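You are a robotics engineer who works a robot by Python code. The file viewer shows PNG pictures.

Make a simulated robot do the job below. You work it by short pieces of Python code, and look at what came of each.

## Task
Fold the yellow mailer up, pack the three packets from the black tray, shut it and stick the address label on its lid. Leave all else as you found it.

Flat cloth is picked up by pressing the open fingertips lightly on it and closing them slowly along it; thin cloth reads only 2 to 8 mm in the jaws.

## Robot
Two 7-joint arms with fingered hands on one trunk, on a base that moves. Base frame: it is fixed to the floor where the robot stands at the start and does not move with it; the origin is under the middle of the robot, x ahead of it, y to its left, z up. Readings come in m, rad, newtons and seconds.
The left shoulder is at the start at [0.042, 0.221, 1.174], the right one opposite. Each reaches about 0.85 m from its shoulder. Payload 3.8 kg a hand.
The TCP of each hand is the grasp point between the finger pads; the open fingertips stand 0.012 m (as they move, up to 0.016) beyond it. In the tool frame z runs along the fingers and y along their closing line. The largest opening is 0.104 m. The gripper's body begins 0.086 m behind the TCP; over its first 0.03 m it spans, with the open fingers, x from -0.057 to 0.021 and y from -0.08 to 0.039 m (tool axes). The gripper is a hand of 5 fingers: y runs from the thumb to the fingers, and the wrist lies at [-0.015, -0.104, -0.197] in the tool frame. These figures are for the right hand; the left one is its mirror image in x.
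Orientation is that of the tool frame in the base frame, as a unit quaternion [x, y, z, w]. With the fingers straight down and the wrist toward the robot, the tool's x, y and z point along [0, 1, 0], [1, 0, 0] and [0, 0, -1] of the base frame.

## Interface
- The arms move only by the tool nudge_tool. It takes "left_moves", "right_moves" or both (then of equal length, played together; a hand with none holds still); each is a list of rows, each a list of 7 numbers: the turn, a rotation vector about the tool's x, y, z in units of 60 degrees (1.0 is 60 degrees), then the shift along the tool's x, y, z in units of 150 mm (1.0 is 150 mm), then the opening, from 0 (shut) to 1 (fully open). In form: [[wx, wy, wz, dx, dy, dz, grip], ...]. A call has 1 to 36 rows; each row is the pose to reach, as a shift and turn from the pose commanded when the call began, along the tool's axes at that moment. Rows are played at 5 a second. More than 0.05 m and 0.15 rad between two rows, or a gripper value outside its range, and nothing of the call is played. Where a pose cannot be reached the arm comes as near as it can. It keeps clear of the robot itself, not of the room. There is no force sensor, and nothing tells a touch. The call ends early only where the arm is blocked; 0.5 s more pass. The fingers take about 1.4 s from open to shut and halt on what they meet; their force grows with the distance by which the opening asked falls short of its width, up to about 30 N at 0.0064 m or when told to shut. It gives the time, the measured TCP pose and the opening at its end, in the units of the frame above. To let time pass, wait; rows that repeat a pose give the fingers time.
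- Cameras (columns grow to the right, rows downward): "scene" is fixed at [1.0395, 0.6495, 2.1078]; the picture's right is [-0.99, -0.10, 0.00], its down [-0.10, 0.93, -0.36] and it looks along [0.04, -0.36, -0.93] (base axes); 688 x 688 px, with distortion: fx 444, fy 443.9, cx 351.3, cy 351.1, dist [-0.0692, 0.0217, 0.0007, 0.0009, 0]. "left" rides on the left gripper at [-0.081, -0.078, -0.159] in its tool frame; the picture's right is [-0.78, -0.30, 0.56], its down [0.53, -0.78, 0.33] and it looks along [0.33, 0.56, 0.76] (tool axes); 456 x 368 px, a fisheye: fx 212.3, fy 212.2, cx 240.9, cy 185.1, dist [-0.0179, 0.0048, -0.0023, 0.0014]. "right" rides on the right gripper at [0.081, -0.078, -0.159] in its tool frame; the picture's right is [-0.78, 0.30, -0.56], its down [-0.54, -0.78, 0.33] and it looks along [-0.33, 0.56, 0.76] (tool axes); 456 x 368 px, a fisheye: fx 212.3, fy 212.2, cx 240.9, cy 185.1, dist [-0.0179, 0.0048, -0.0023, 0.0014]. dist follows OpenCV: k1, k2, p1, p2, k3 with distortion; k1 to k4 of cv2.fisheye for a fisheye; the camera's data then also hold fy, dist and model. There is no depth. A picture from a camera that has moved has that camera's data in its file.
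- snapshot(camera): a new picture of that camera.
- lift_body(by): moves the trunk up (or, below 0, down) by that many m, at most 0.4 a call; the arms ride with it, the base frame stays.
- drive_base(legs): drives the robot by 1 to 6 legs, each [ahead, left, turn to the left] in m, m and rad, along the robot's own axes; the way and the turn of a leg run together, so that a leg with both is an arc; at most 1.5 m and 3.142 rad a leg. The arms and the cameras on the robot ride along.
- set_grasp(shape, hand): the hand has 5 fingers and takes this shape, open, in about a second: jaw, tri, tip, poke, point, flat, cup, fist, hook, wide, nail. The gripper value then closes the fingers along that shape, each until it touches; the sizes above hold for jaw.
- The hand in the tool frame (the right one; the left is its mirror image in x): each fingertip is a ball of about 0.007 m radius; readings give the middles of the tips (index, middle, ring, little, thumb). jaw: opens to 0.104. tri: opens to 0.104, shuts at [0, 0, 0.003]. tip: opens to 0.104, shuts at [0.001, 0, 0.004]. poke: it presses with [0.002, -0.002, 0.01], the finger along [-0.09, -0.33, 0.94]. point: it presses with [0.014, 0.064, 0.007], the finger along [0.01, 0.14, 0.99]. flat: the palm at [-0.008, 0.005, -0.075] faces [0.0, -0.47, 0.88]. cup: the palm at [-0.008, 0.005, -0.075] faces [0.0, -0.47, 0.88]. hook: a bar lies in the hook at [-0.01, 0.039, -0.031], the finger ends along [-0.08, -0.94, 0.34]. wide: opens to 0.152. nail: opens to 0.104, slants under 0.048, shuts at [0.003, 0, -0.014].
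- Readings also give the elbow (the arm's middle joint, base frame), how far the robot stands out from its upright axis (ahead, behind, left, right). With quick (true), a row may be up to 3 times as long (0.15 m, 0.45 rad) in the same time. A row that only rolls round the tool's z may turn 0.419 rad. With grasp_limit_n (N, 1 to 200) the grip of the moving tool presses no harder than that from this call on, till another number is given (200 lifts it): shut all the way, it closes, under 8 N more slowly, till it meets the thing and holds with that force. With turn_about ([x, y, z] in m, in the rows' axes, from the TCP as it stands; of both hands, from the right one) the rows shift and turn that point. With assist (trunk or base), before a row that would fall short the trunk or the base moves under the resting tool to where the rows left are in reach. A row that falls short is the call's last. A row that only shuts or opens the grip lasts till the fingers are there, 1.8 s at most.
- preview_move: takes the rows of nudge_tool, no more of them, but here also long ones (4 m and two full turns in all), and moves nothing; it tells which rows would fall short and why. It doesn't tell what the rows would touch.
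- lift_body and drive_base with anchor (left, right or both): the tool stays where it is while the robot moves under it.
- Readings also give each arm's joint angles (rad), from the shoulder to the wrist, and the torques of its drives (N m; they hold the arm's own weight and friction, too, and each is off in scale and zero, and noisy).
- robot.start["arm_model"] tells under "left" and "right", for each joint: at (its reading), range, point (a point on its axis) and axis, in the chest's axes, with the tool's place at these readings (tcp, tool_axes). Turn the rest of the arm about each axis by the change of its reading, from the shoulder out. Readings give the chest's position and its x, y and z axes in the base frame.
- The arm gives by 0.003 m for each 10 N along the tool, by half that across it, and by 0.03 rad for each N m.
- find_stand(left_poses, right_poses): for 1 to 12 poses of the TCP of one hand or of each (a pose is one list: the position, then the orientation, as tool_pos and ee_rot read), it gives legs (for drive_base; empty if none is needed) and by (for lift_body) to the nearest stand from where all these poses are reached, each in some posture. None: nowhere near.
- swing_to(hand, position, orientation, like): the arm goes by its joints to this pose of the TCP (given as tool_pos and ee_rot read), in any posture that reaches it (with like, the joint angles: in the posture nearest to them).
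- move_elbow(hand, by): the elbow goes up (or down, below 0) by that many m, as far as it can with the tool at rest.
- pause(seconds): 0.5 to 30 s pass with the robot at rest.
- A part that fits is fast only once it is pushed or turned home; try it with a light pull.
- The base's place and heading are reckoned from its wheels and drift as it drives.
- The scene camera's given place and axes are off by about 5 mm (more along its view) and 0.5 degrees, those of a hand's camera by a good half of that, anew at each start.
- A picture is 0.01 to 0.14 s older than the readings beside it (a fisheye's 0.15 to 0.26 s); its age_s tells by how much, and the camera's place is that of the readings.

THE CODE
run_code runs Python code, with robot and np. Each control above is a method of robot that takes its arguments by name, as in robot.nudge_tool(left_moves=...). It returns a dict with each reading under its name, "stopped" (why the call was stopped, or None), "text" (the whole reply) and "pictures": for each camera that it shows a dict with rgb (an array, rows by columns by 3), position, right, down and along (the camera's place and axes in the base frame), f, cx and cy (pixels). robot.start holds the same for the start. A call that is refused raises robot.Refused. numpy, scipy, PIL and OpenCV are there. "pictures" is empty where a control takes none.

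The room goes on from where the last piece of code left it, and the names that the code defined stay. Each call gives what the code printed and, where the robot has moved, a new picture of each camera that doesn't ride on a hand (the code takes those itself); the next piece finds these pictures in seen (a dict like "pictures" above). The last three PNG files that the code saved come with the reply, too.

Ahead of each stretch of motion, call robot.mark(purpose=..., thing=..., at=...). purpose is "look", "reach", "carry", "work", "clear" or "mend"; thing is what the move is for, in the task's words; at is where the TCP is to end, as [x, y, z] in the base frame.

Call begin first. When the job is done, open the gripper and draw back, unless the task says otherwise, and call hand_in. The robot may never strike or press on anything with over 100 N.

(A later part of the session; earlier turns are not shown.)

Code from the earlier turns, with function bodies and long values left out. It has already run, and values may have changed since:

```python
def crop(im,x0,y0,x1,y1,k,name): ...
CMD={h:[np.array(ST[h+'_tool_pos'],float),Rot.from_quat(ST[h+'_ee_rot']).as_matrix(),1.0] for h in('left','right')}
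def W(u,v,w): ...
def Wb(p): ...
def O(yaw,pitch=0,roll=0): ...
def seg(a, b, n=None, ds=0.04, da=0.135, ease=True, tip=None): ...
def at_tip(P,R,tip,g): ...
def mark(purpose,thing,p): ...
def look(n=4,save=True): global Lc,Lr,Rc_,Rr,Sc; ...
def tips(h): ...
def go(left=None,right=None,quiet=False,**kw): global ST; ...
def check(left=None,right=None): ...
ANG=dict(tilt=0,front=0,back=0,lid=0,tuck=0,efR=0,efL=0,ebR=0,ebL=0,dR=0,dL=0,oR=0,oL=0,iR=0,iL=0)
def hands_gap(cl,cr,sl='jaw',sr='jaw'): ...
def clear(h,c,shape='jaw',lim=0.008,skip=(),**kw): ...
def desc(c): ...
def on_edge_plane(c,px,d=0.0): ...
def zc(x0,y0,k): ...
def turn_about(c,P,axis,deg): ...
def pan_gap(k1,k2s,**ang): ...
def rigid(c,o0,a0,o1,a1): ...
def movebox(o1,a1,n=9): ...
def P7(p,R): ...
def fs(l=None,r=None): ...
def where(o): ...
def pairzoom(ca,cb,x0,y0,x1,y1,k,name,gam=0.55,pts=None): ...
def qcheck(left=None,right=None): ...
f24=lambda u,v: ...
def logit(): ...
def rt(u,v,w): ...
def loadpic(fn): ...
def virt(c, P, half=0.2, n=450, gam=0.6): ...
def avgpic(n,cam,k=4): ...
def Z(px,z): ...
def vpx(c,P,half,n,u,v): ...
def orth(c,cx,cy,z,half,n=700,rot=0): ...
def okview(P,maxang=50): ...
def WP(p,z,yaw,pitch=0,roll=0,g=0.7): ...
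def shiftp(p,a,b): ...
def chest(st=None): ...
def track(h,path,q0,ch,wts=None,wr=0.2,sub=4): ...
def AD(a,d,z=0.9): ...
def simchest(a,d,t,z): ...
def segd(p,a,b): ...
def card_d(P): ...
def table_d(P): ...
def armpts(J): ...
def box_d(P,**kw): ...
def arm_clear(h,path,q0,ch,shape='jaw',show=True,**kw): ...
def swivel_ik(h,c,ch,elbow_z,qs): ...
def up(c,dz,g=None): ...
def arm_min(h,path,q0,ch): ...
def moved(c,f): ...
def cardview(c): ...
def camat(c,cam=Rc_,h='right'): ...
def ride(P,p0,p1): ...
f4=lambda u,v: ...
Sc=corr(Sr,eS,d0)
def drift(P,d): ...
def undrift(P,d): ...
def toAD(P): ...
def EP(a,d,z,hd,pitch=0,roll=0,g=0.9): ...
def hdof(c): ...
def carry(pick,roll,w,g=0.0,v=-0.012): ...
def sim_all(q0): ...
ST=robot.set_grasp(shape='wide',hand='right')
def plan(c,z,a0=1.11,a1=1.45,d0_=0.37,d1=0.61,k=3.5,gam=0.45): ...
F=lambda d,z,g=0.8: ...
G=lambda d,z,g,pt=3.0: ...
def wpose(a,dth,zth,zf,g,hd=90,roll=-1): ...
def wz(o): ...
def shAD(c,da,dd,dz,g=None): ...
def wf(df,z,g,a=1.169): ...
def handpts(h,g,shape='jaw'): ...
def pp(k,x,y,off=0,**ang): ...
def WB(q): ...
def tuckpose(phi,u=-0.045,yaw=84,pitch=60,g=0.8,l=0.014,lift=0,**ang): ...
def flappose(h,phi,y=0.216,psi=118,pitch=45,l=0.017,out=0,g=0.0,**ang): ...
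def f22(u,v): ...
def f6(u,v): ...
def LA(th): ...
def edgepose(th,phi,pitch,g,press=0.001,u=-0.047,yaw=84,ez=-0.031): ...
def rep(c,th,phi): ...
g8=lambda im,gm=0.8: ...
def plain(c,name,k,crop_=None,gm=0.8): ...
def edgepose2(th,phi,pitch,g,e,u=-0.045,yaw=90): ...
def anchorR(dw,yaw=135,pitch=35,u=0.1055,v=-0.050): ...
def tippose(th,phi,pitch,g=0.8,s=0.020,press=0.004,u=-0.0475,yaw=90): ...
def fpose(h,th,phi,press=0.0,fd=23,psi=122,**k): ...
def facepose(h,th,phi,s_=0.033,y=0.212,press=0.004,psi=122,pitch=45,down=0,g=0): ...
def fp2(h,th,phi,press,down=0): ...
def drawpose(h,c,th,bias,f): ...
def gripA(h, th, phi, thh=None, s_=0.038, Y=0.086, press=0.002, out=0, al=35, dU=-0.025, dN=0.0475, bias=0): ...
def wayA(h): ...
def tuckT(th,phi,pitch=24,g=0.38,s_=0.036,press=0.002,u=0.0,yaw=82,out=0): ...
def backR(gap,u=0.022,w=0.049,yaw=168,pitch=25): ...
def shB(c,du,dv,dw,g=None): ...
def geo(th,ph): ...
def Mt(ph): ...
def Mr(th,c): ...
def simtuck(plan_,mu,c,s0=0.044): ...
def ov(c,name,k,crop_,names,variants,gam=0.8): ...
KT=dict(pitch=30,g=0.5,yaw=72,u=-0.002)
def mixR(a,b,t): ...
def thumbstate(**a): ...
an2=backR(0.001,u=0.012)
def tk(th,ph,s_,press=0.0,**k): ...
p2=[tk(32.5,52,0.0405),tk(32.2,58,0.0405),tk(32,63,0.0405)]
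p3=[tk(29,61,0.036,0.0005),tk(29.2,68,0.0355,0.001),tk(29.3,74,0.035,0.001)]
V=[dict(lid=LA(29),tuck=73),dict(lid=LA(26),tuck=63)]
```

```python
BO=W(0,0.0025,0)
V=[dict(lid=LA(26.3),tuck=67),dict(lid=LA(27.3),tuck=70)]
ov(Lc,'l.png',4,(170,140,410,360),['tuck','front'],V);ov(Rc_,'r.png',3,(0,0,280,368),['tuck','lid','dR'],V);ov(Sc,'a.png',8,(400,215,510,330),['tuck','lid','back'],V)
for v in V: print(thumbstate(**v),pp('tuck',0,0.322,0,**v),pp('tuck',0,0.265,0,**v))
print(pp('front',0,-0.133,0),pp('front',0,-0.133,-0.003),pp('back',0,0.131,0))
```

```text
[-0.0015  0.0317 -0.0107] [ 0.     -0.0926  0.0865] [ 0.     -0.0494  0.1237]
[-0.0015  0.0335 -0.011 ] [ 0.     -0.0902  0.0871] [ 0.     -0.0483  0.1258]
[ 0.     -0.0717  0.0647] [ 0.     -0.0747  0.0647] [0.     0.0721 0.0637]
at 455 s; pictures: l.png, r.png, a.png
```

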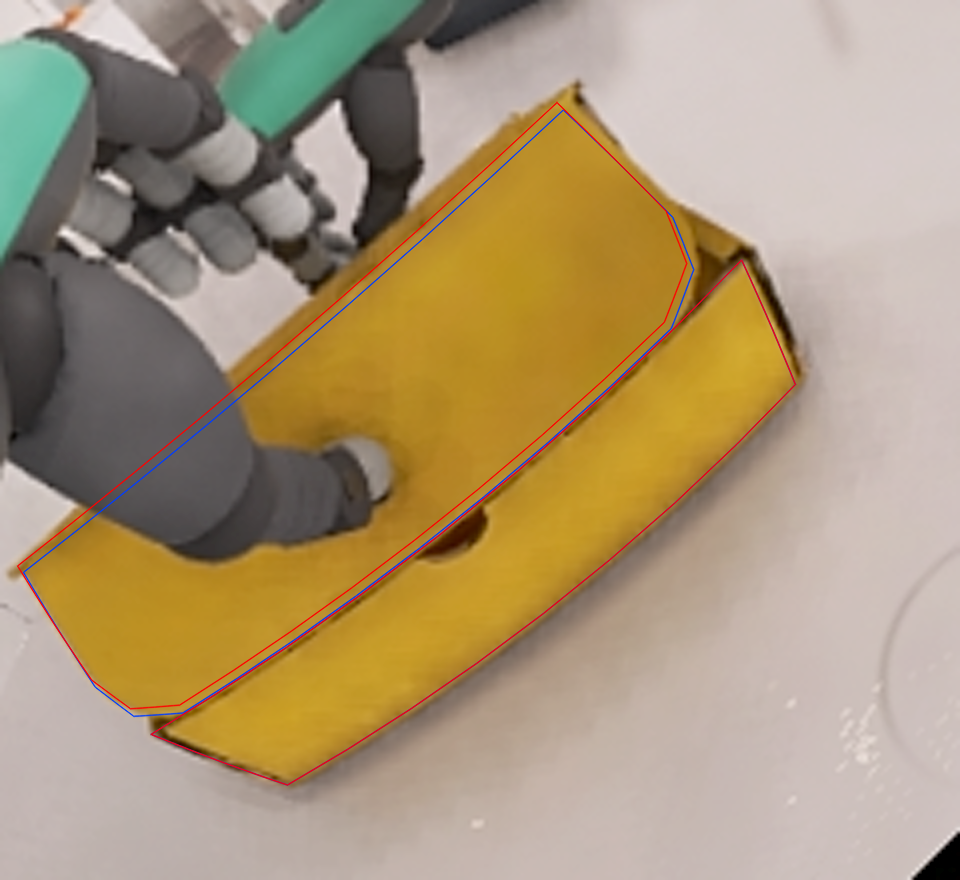

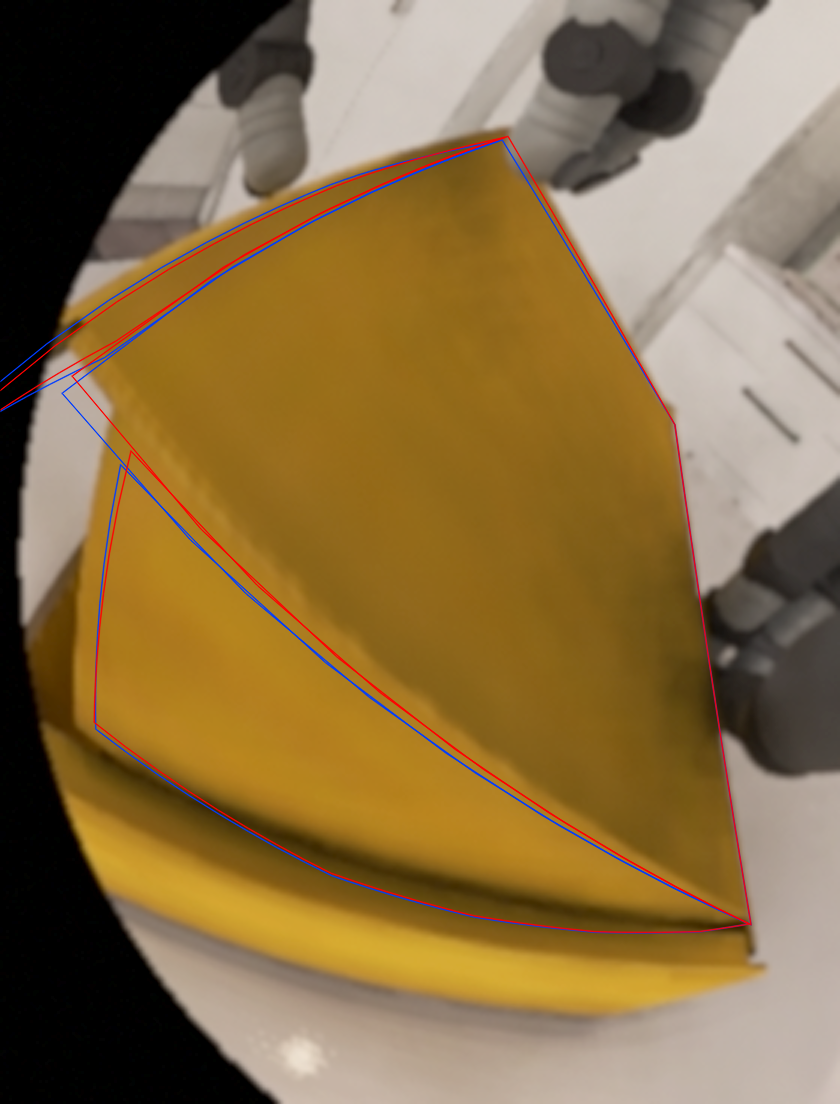

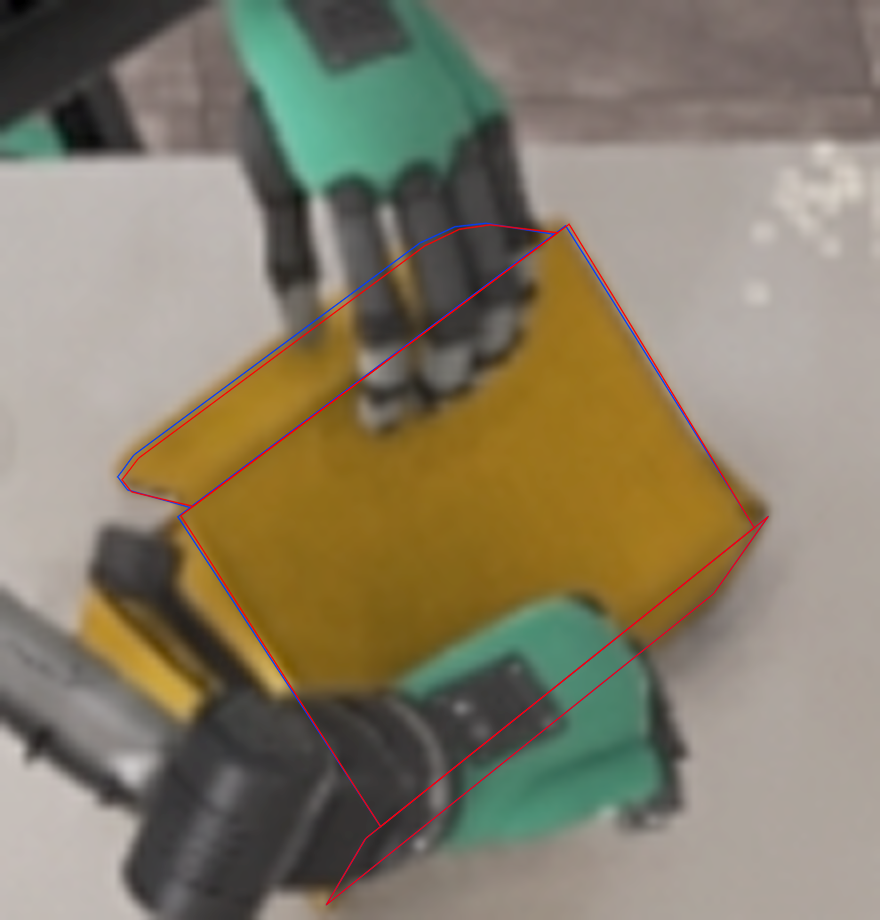

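```python
ANG.update(lid=LA(26.7),tuck=68)
print(thumbstate(),desc(CMD['left']),desc(tk(26.7,68,0.032,0.001)))
p4=[tk(27,74,0.0315,0.0012),tk(27.6,80,0.031,0.0015),tk(28.3,85,0.0305,0.0018)]
for c in p4: print(desc(c))
print(clear('left',p4[-1],lim=0.02,lid=LA(28.3),tuck=85))
mark('work','tuck flap of the mailer',p4[-1][0])
go(p4)
look(4,False)
V=[dict(lid=LA(28),tuck=84),dict(lid=LA(25),tuck=76)]
ov(Lc,'l.png',4,(170,140,410,360),['tuck','front'],V);ov(Rc_,'r.png',3,(0,0,280,368),['tuck','lid','dR'],V);ov(Sc,'a.png',8,(400,215,510,330),['tuck','lid','back'],V)
for v in V: print(thumbstate(**v))
print(Wb(tips('left')),Wb(tips('right')))
```

```text
[-0.0015  0.0324 -0.0107] (array([ 0.0068, -0.0518,  0.1304]), 'yaw 72 pitch 30 g 0.50') (array([ 0.0068, -0.0509,  0.1289]), 'yaw 72 pitch 30 g 0.50')
(array([ 0.0068, -0.0485,  0.1269]), 'yaw 72 pitch 30 g 0.50')
(array([ 0.0068, -0.0456,  0.1258]), 'yaw 72 pitch 30 g 0.50')
(array([ 0.0068, -0.0427,  0.1257]), 'yaw 72 pitch 30 g 0.50')
['index-lid(out) 17', 'middle-lid(out) 19', 'thumb-tuck(out) -1']
t 456.3
left box [ 0.0075 -0.046   0.1264] err [ 0.0007 -0.0033  0.0007] rot [-0.0065 -0.0027 -0.0009] w 0.0535 q [1.731, -0.023, -1.56, 1.792, 0.422, -1.553, 1.559] tq [12.31, 3.15, 7.48, -1.41, -1.71, -0.43, -0.09]
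right box [0.0136 0.0864 0.0492] err [0.0016 0.0011 0.0002] rot [-0.0012  0.0026  0.0022] w 0.0 q [1.192, 0.726, -0.745, 1.066, 2.04, -1.412, -1.279] tq [16.83, 2.15, 5.65, 3.92, 1.17, -0.27, 0.07]
[-0.0019  0.0322 -0.0102]
[-0.0019  0.0262 -0.0088]
[[ 0.0234 -0.019   0.1389]
 [ 0.0056 -0.0131  0.1393]
 [-0.0101 -0.0097  0.1426]
 [-0.0259 -0.0097  0.1545]
 [-0.0019 -0.0741  0.1061]] [[0.0065 0.0824 0.0479]
 [0.013  0.098  0.0473]
 [0.0159 0.1144 0.0497]
 [0.0223 0.1291 0.0626]
 [0.0154 0.0863 0.0462]]
at 456 s; pictures: scene, l.png, r.png, a.png
```

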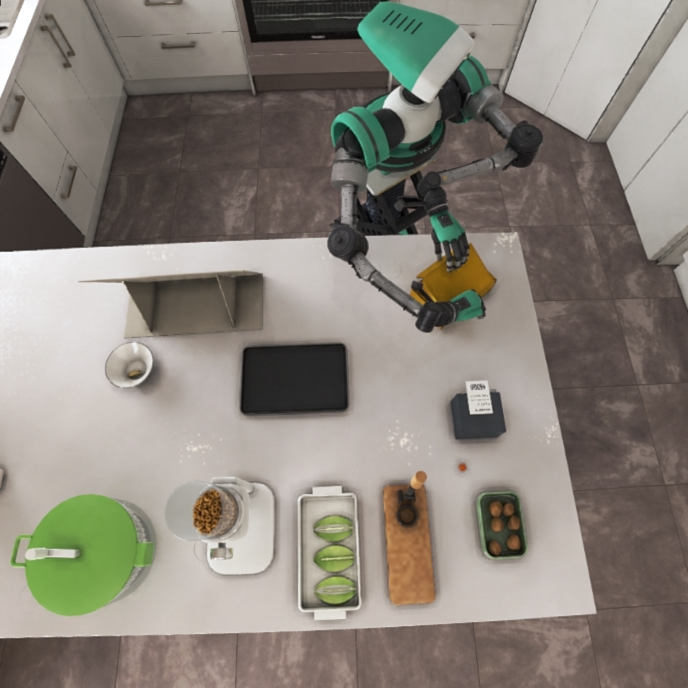

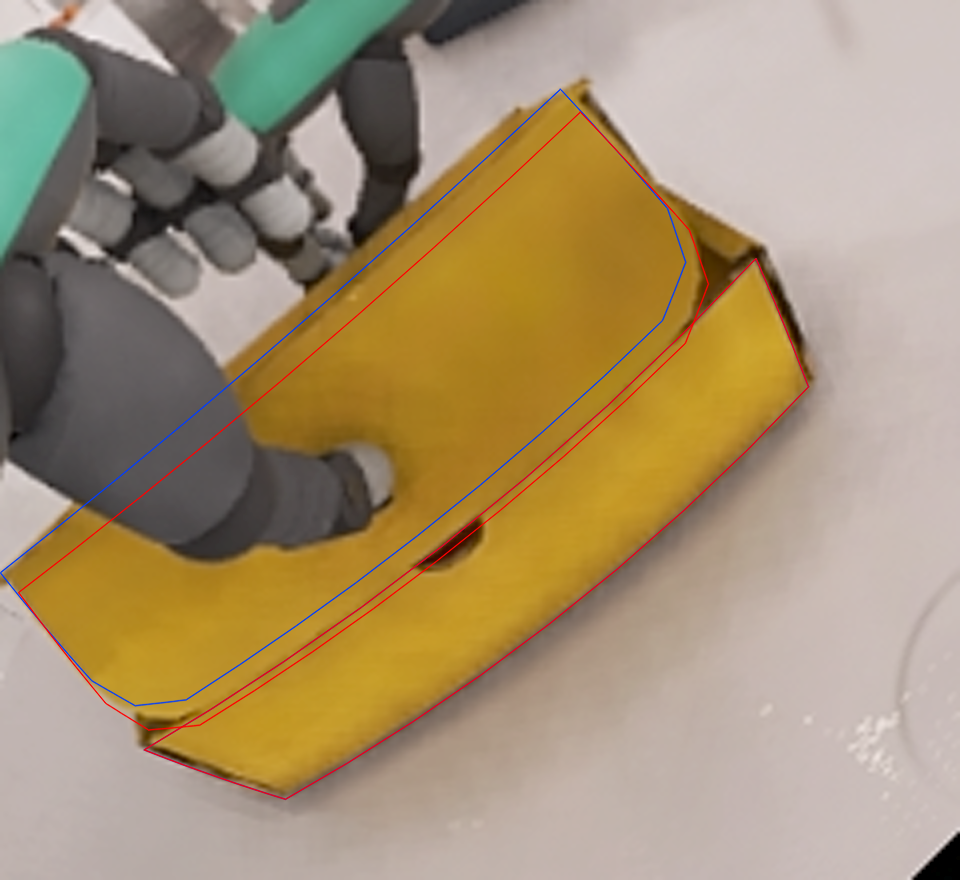

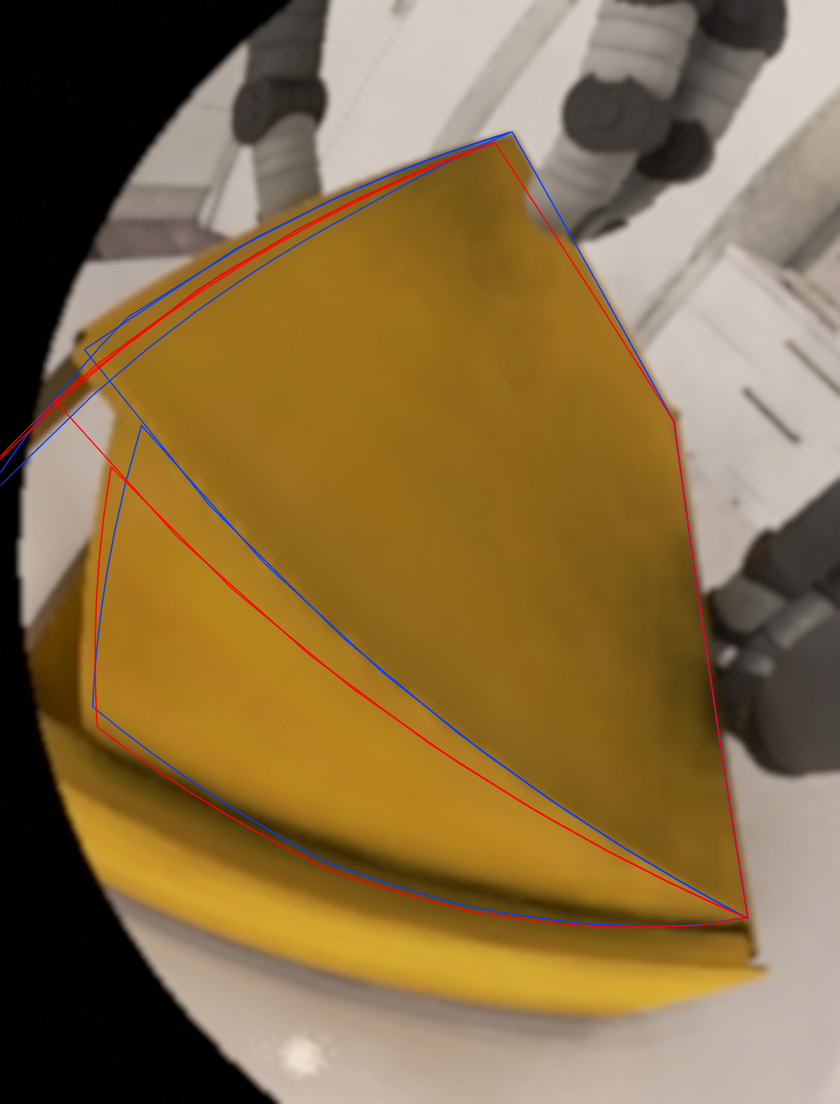

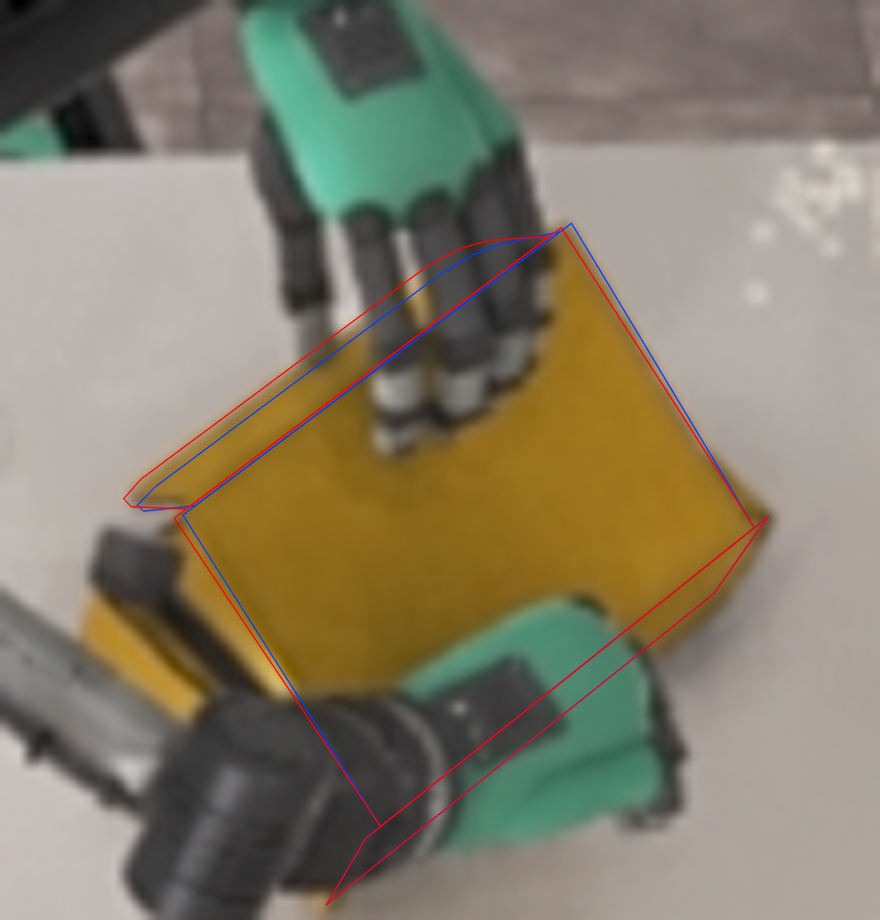

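```python
BO=W(0,0.001,0)
ANG.update(lid=LA(26.3),tuck=81)
print(thumbstate(),desc(CMD['left']),desc(tk(26.3,81,0.0295,0.004)))
p5=[tk(27,88,0.029,0.004),tk(27.6,95,0.028,0.0043),tk(28,100,0.0272,0.0046),tk(28,103,0.0268,0.0048)]
for c in p5: print(desc(c))
print(clear('left',p5[-1],lim=0.02,lid=LA(28),tuck=103))
mark('work','tuck flap of the mailer',p5[-1][0])
go(p5)
look(4,False)
V=[dict(lid=LA(28),tuck=103),dict(lid=LA(26),tuck=96)]
ov(Lc,'l.png',4,(170,140,410,360),['tuck','front'],V);ov(Rc_,'r.png',3,(0,0,280,368),['tuck','lid','dR'],V);ov(Sc,'a.png',8,(400,215,510,330),['tuck','lid','back','front'],V)
for v in V: print(thumbstate(**v))
print(Wb(tips('left')),Wb(tips('right')))
```

```text
[-0.0019  0.0291 -0.0108] (array([ 0.0068, -0.0437,  0.1257]), 'yaw 72 pitch 30 g 0.50') (array([ 0.0068, -0.0432,  0.1219]), 'yaw 72 pitch 30 g 0.50')
(array([ 0.0068, -0.0398,  0.1216]), 'yaw 72 pitch 30 g 0.50')
(array([ 0.0068, -0.0358,  0.1217]), 'yaw 72 pitch 30 g 0.50')
(array([ 0.0068, -0.0329,  0.1221]), 'yaw 72 pitch 30 g 0.50')
(array([ 0.0068, -0.0313,  0.1217]), 'yaw 72 pitch 30 g 0.50')
['index-lid(out) 20', 'thumb-lid(in) 11', 'thumb-tuck(out) -4']
t 457.4
left box [ 0.0047 -0.0341  0.1219] err [-0.0021 -0.0028  0.0002] rot [-0.0065 -0.0027 -0.0009] w 0.0513 q [1.719, -0.012, -1.566, 1.766, 0.41, -1.517, 1.548] tq [12.23, 3.34, 7.14, -2.05, -1.58, -0.21, -0.08]
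right box [0.0135 0.0854 0.0493] err [0.0015 0.0011 0.0003] rot [-0.0005  0.0003  0.003 ] w 0.0 q [1.192, 0.724, -0.745, 1.065, 2.04, -1.412, -1.279] tq [16.81, 2.21, 5.45, 4.18, 1.25, -0.36, 0.06]
[-0.0038  0.0271 -0.0062]
[-0.0038  0.023  -0.0033]
[[ 0.0206 -0.0071  0.1344]
 [ 0.0028 -0.0012  0.1348]
 [-0.0129  0.0022  0.1381]
 [-0.0286  0.0022  0.15  ]
 [-0.0038 -0.0608  0.1022]] [[0.0064 0.0814 0.048 ]
 [0.0128 0.097  0.0474]
 [0.0157 0.1134 0.0498]
 [0.0221 0.1281 0.0628]
 [0.0153 0.0853 0.0463]]
at 457 s; pictures: scene, l.png, r.png, a.png
```

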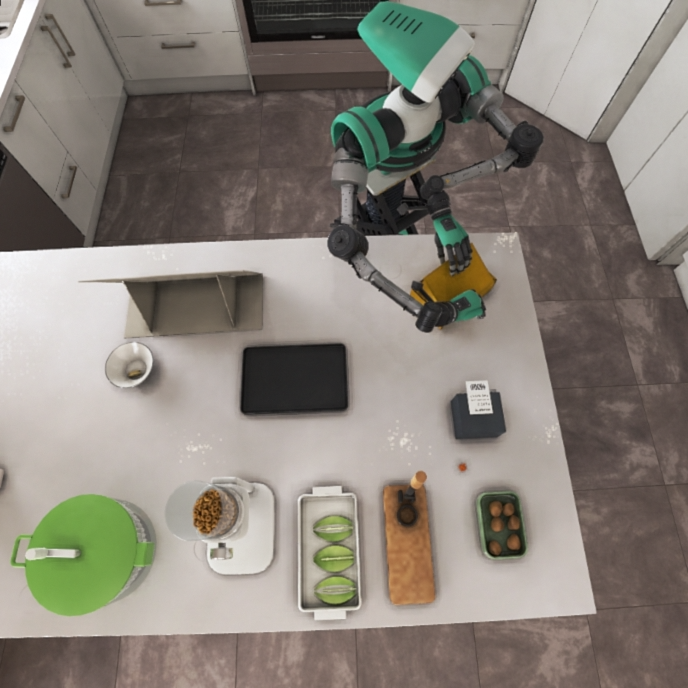

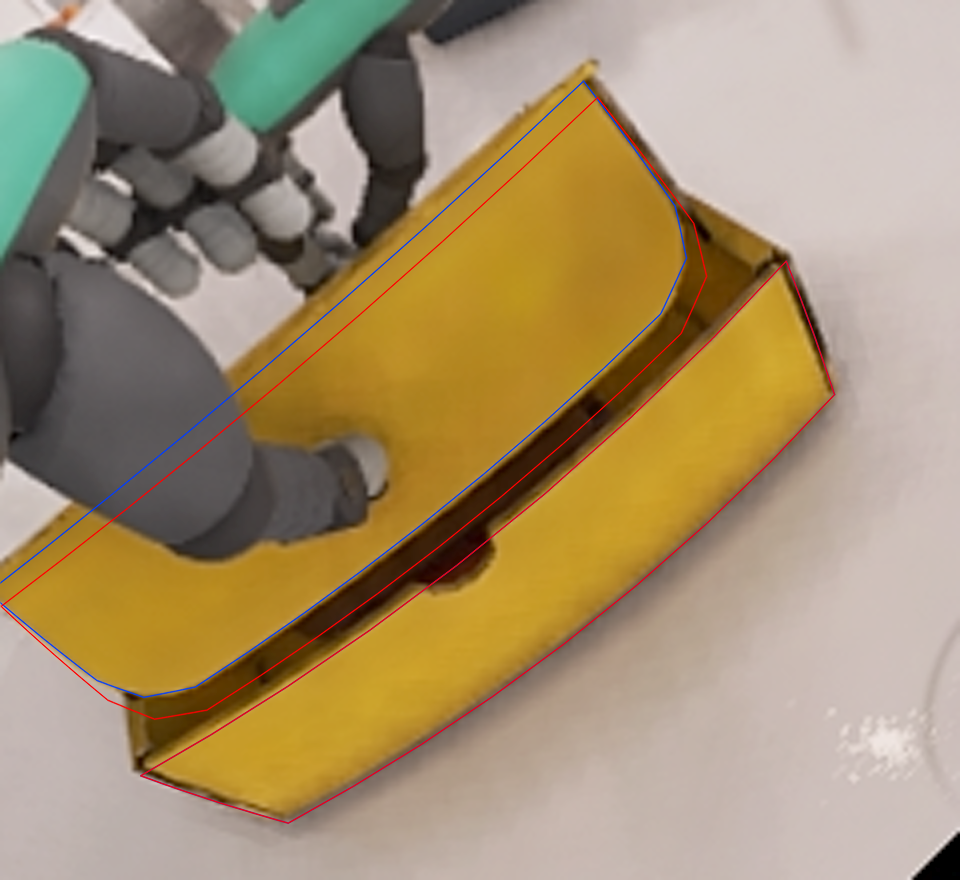

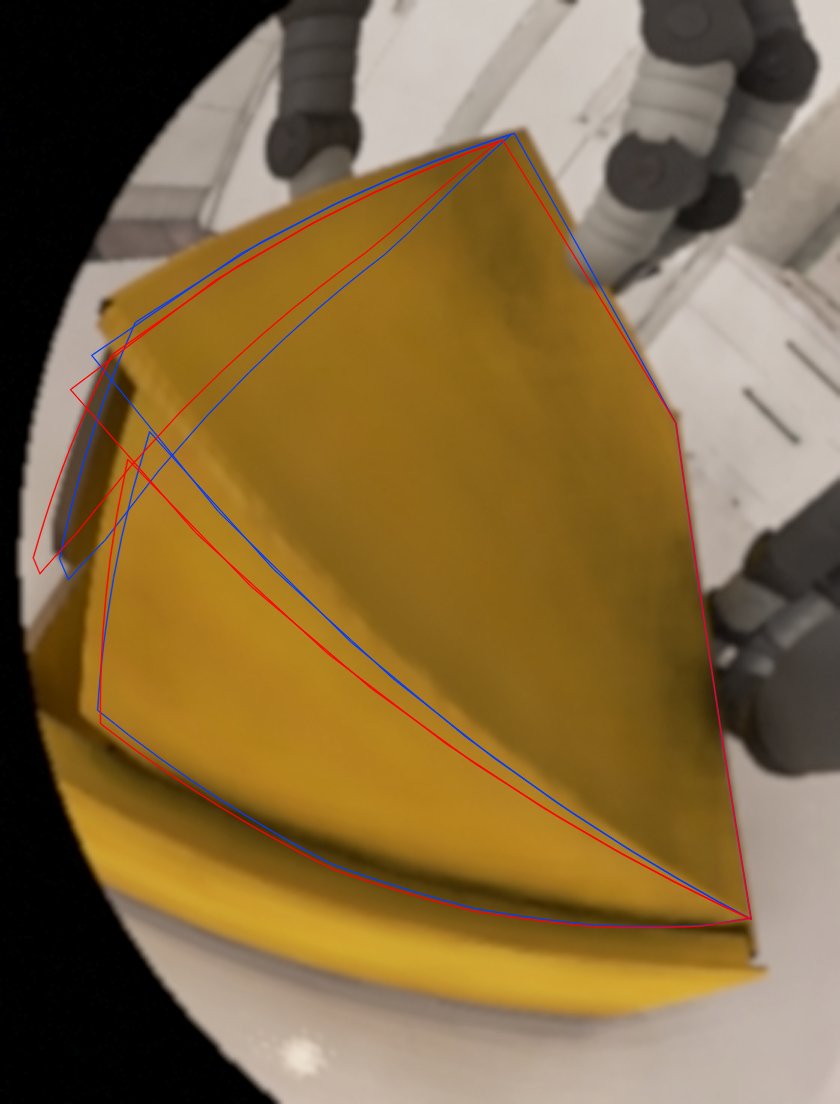

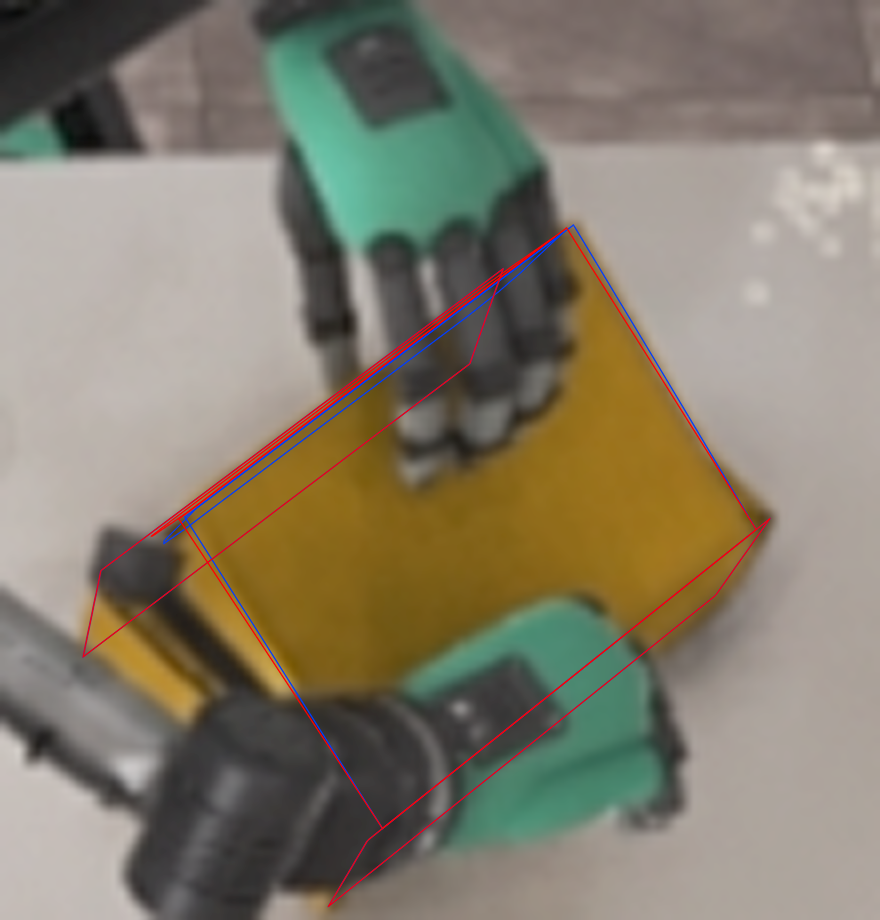

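```python
ANG.update(lid=LA(28),tuck=108)
p6=[tk(26.5,102.5,0.0266,0.0048,pitch=28),tk(24,101,0.0262,0.0048,pitch=25),tk(21,98.5,0.0257,0.0046,pitch=22),tk(18.5,96,0.0252,0.0044,pitch=19),tk(17,94.5,0.025,0.0042,pitch=17)]
for c in p6: print(desc(c))
print(clear('left',p6[-1],lim=0.02,lid=LA(17),tuck=99),hands_gap(p6[-1],CMD['right']))
print(pp('tuck',0,0.322,-0.003,lid=LA(24),tuck=105),pp('tuck',0,0.322,-0.003,lid=LA(17),tuck=99))
arm_clear('left',p6,ST['left_joint angles'],chest())
if check(p6):
    mark('work','lid and tuck flap of the mailer',p6[-1][0])
    go(p6)
    look(4,False)
    V=[dict(lid=LA(17),tuck=99),dict(lid=LA(20),tuck=102)]
    ov(Lc,'l.png',4,(150,140,410,368),['tuck','front'],V);ov(Rc_,'r.png',3,(0,0,280,368),['tuck','lid','dR'],V);ov(Sc,'a.png',8,(400,215,510,330),['lid','back','front'],V)
    for v in V: print(thumbstate(**v))
    print(Wb(tips('left')),Wb(tips('right')))
```

```text
(array([ 0.007 , -0.0318,  0.1176]), 'yaw 72 pitch 28 g 0.50')
(array([ 0.0073, -0.0329,  0.111 ]), 'yaw 72 pitch 25 g 0.50')
(array([ 0.0075, -0.0346,  0.1034]), 'yaw 72 pitch 22 g 0.50')
(array([ 0.0078, -0.0359,  0.0968]), 'yaw 72 pitch 19 g 0.50')
(array([ 0.0079, -0.0367,  0.0925]), 'yaw 72 pitch 17 g 0.50')
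['thumb-front(in) 7', 'index-lid(out) 3', 'middle-lid(out) 3', 'ring-lid(out) 9', 'thumb-lid(in) 6', 'thumb-tuck(out) -2'] middle-palm 50
[ 0.     -0.0638  0.0625] [ 0.     -0.0685  0.047 ]
{'arm-table': '181 wrist@0', 'arm-card': '485 wrist@4', 'hand-card': '425 cam@4', 'arm-box': '121 wrist@4', 'hand-box': '-7 index@4'} Jmargin 0.36 J2@4 err 0.0000 elbow end [ 0.59 -0.13  1.13] q [ 1.68 -0.04 -1.51  1.65  0.6  -1.49  1.44]
t 458.8
left box [ 0.0088 -0.0389  0.0947] err [ 0.0009 -0.0022  0.0022] rot [-0.0022 -0.0001 -0.    ] w 0.0516 q [1.7, -0.047, -1.51, 1.653, 0.623, -1.501, 1.44] tq [12.16, 0.47, 6.84, -0.58, -0.99, -0.02, -0.02]
right box [0.0133 0.0855 0.0494] err [0.0013 0.0012 0.0004] rot [-0.0005  0.0003  0.003 ] w 0.0 q [1.196, 0.73, -0.744, 1.075, 2.04, -1.412, -1.272] tq [16.35, 2.8, 5.61, 4.13, 1.29, -0.23, 0.08]
[-0.0009  0.0221 -0.0087]
[-0.0009  0.029  -0.01  ]
[[ 0.0254 -0.0099  0.1001]
 [ 0.0077 -0.004   0.1005]
 [-0.0078  0.0002  0.1042]
 [-0.0227  0.0027  0.1169]
 [-0.0009 -0.0693  0.0824]] [[0.0061 0.0815 0.0481]
 [0.0126 0.0971 0.0475]
 [0.0155 0.1134 0.0499]
 [0.0219 0.1282 0.0629]
 [0.015  0.0853 0.0464]]
at 459 s; pictures: scene, l.png, r.png, a.png
```

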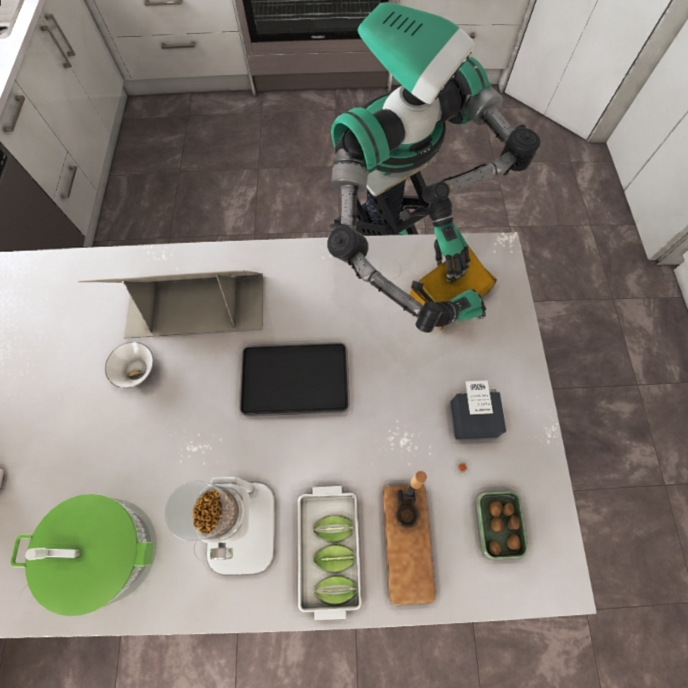

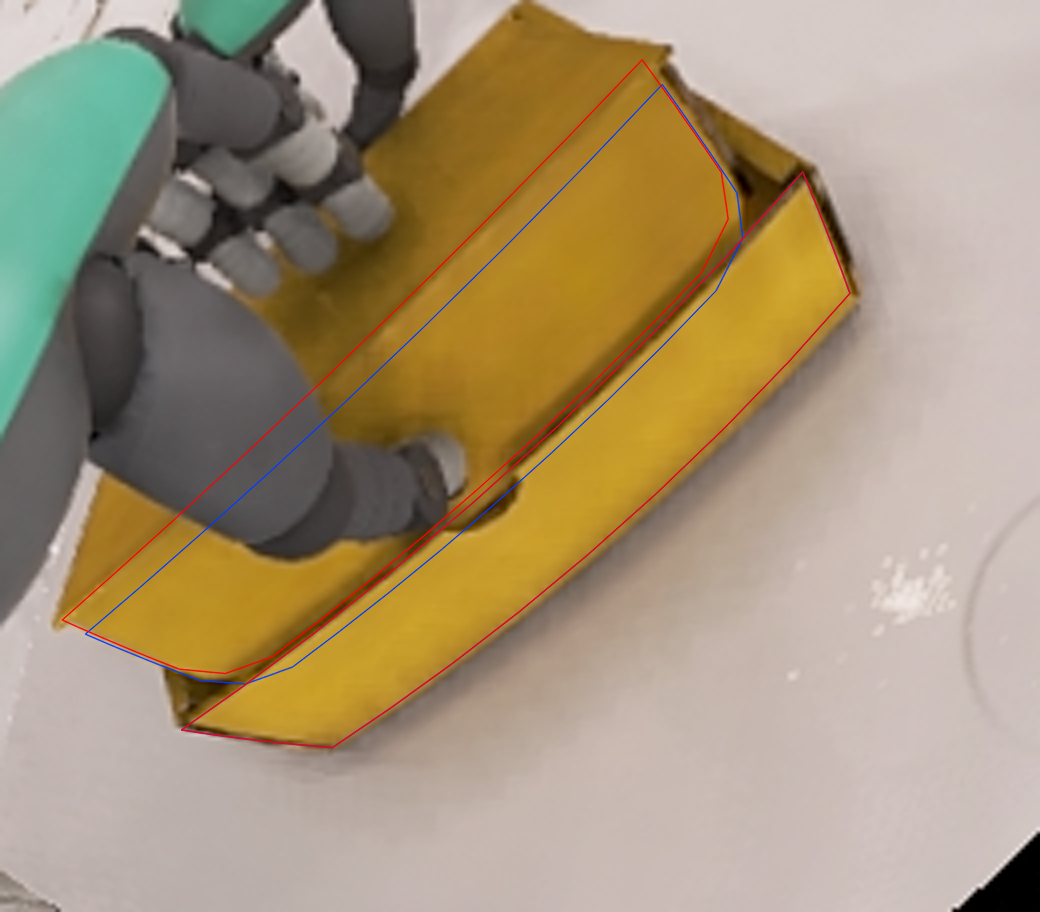

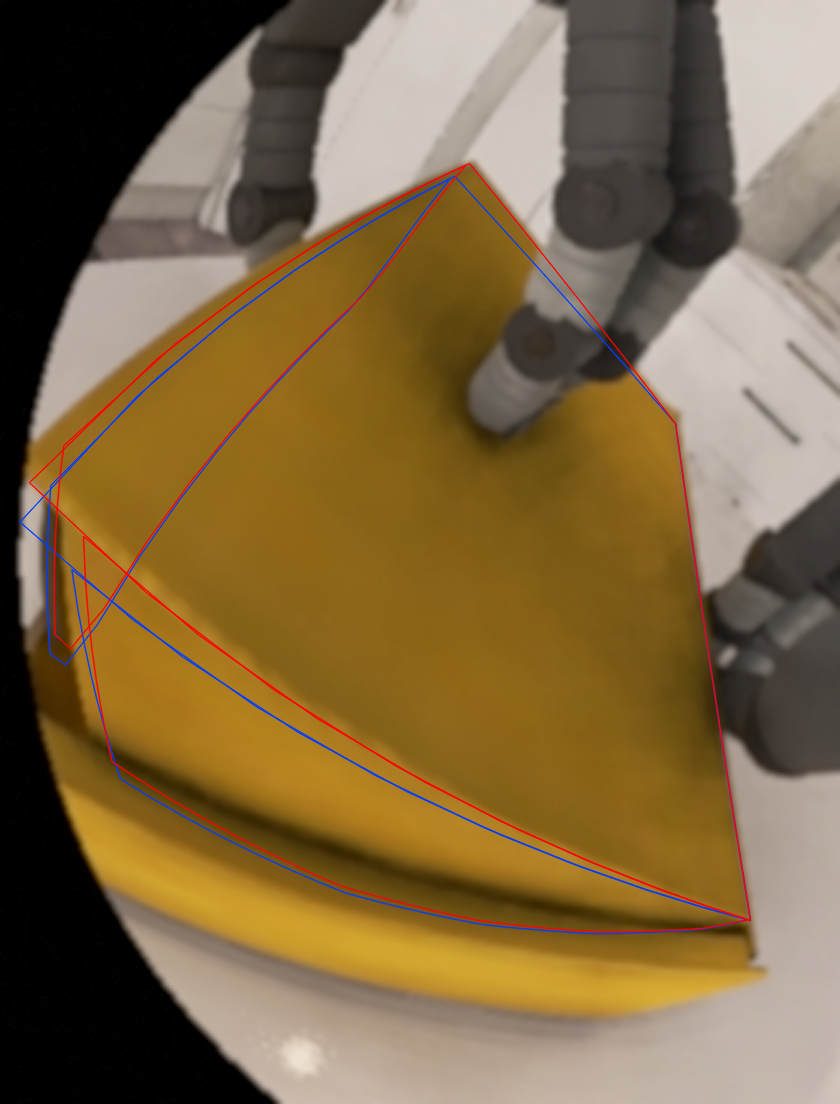

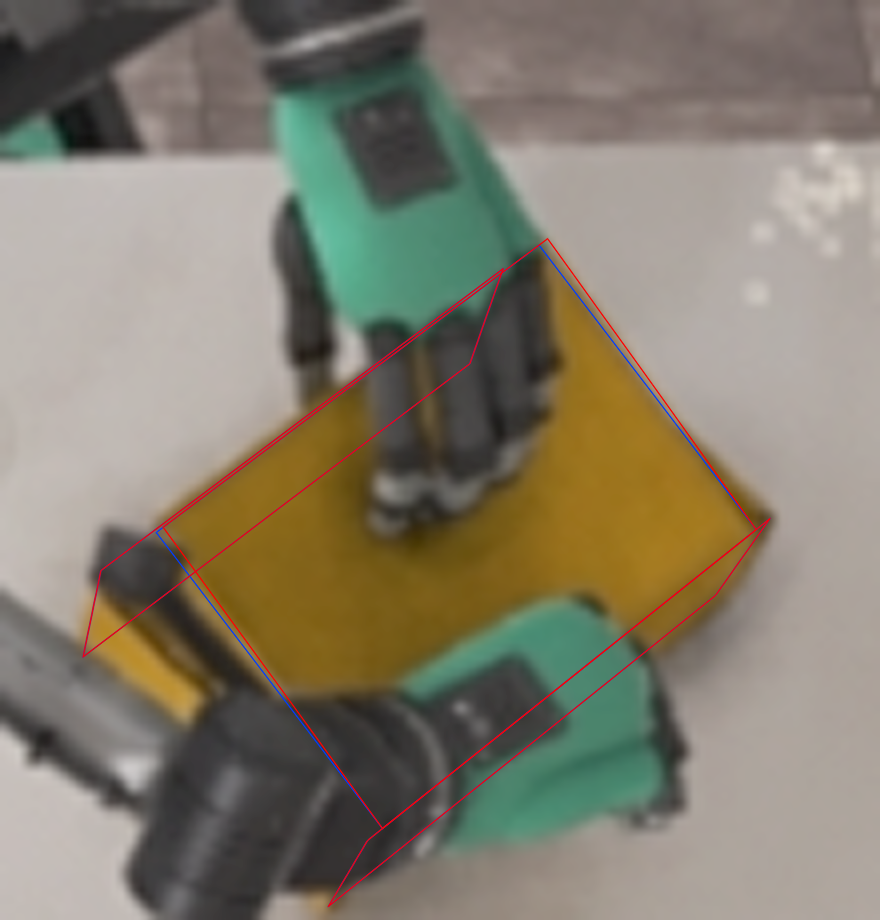

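```python
ANG.update(lid=LA(18.7),tuck=102)
crop((255*(Lr['rgb']/255.)**0.7).astype(np.uint8),170,150,380,340,5,'l.png')
def lidP(th,Y,g,pitch,press=0,yaw=72,u=0.0245):
    o=0.007+0.052*g;P=pp('lid',u,0.131+Y,-(0.010-press),lid=LA(th))
    return at_tip(WB(P),O(yaw,pitch),np.array([-0.006,o,0.004]),g)
print(desc(CMD['left']),desc(lidP(17.6,0.089,0.5,17,0.002)))
p7=[lidP(17,0.090,0.58,16,0.002),lidP(14.5,0.092,0.66,14,0.002),lidP(10,0.094,0.7,12,0.003),lidP(5,0.095,0.7,10,0.003),lidP(1.5,0.095,0.7,9,0.003),lidP(0,0.095,0.7,9,0.0035)]
for c,th in zip(p7,(17,14.5,10,5,1.5,0)): print(desc(c),clear('left',c,lim=0.015,lid=LA(th),tuck=96-(17-th)*0.6),hands_gap(c,CMD['right']))
arm_clear('left',p7,ST['left_joint angles'],chest());print(check(p7))
```

```text
(array([ 0.0079, -0.0367,  0.0925]), 'yaw 72 pitch 17 g 0.50') (array([ 0.0087, -0.0401,  0.0932]), 'yaw 72 pitch 17 g 0.50')
(array([ 0.0074, -0.0454,  0.092 ]), 'yaw 72 pitch 16 g 0.58') ['thumb-front(out) 8', 'index-lid(out) 1', 'middle-lid(out) 2', 'ring-lid(out) 7', 'thumb-tuck(out) 9'] middle-palm 56
(array([ 0.0061, -0.0528,  0.0892]), 'yaw 72 pitch 14 g 0.66') ['thumb-front(out) 14', 'index-lid(out) 1', 'middle-lid(out) 2', 'ring-lid(out) 7'] middle-palm 59
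(array([ 0.0054, -0.0592,  0.0826]), 'yaw 72 pitch 12 g 0.70') ['index-lid(out) 0', 'middle-lid(out) 0', 'ring-lid(out) 5'] middle-palm 63
(array([ 0.0054, -0.0621,  0.0762]), 'yaw 72 pitch 10 g 0.70') ['index-lid(out) 0', 'middle-lid(out) -0', 'ring-lid(out) 5'] middle-palm 66
(array([ 0.0054, -0.063 ,  0.0712]), 'yaw 72 pitch 9 g 0.70') ['index-lid(out) 0', 'middle-lid(out) -0', 'ring-lid(out) 4'] middle-palm 67
(array([ 0.0054, -0.0632,  0.0682]), 'yaw 72 pitch 9 g 0.70') ['index-lid(out) -0', 'middle-lid(out) -1', 'ring-lid(out) 3'] middle-palm 68
{'arm-table': '185 wrist@5', 'arm-card': '479 wrist@5', 'hand-card': '418 cam@5', 'arm-box': '129 wrist@5', 'hand-box': '-8 middle@5'} Jmargin 0.34 J2@4 err 0.0000 elbow end [ 0.59 -0.13  1.12] q [ 1.66 -0.07 -1.5   1.64  0.72 -1.53  1.42]
True
at 459 s; pictures: scene, l.png
```

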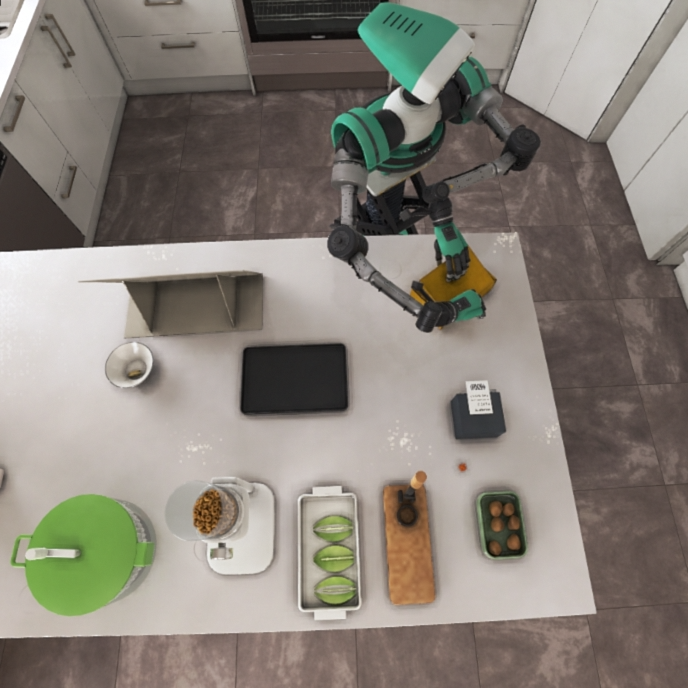

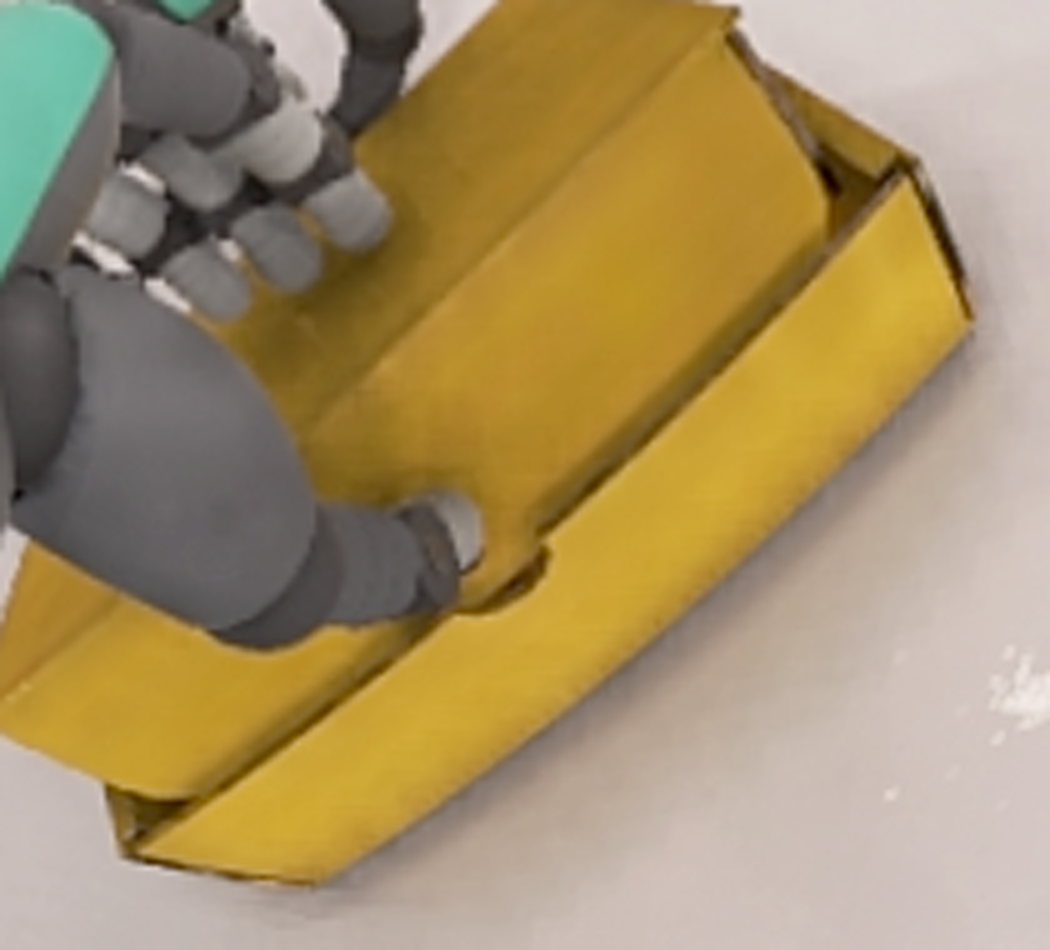

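```python
p7=[lidP(16,0.089,0.54,16,0.003),lidP(14,0.091,0.64,14,0.003),lidP(10,0.094,0.7,12,0.003),lidP(5,0.095,0.7,10,0.003),lidP(1.5,0.095,0.7,9,0.003),lidP(0,0.095,0.7,9,0.0035)]
print(clear('left',p7[0],lim=0.015,lid=LA(16),tuck=96),clear('left',p7[1],lim=0.015,lid=LA(14),tuck=94))
mark('work','lid of the mailer',p7[-1][0])
go(p7)
look(4,False)
V=[dict(lid=LA(0),tuck=84),dict(lid=LA(4),tuck=87)]
ov(Lc,'l.png',4,(150,100,410,368),['lid','front'],V);ov(Rc_,'r.png',3,(0,0,280,368),['lid'],V);ov(Sc,'a.png',8,(400,215,510,330),['lid','back','front'],V)
print(Wb(tips('left')),Wb(tips('right')),ST['left_fingertips'])
```

```text
['thumb-front(out) 5', 'index-lid(out) 0', 'middle-lid(out) 1', 'ring-lid(out) 6', 'thumb-lid(in) 13', 'thumb-tuck(out) 5'] ['thumb-front(out) 12', 'index-lid(out) 0', 'middle-lid(out) 1', 'ring-lid(out) 6']
t 460.4
left box [ 0.0044 -0.0626  0.0679] err [-0.001   0.0006 -0.0003] rot [ 0.0078  0.003  -0.0032] w 0.0758 q [1.724, -0.061, -1.548, 1.648, 0.77, -1.497, 1.464] tq [11.48, 0.58, 7.12, 0.92, -0.08, -0.12, -0.06]
right box [0.0138 0.0848 0.0494] err [0.0018 0.0005 0.0004] rot [-0.0005 -0.0013  0.0001] w 0.0 q [1.192, 0.733, -0.744, 1.084, 2.042, -1.407, -1.269] tq [17.5, 3.23, 6.17, 3.69, 1.01, 0.22, 0.04]
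[[ 0.0244 -0.0233  0.0713]
 [ 0.0076 -0.0163  0.0716]
 [-0.0089 -0.0126  0.0753]
 [-0.023  -0.008   0.0887]
 [-0.0093 -0.1028  0.058 ]] [[0.0067 0.0808 0.0481]
 [0.0132 0.0964 0.0475]
 [0.0162 0.1127 0.0499]
 [0.0225 0.1274 0.0629]
 [0.0156 0.0846 0.0464]] [[-0.0067, 0.0436, 0.0037], [0.0114, 0.045, 0.0037], [0.0283, 0.044, -0.0001], [0.0432, 0.0461, -0.0132], [0.0004, -0.0435, 0.0029]]
at 460 s; pictures: scene, l.png, r.png, a.png
```

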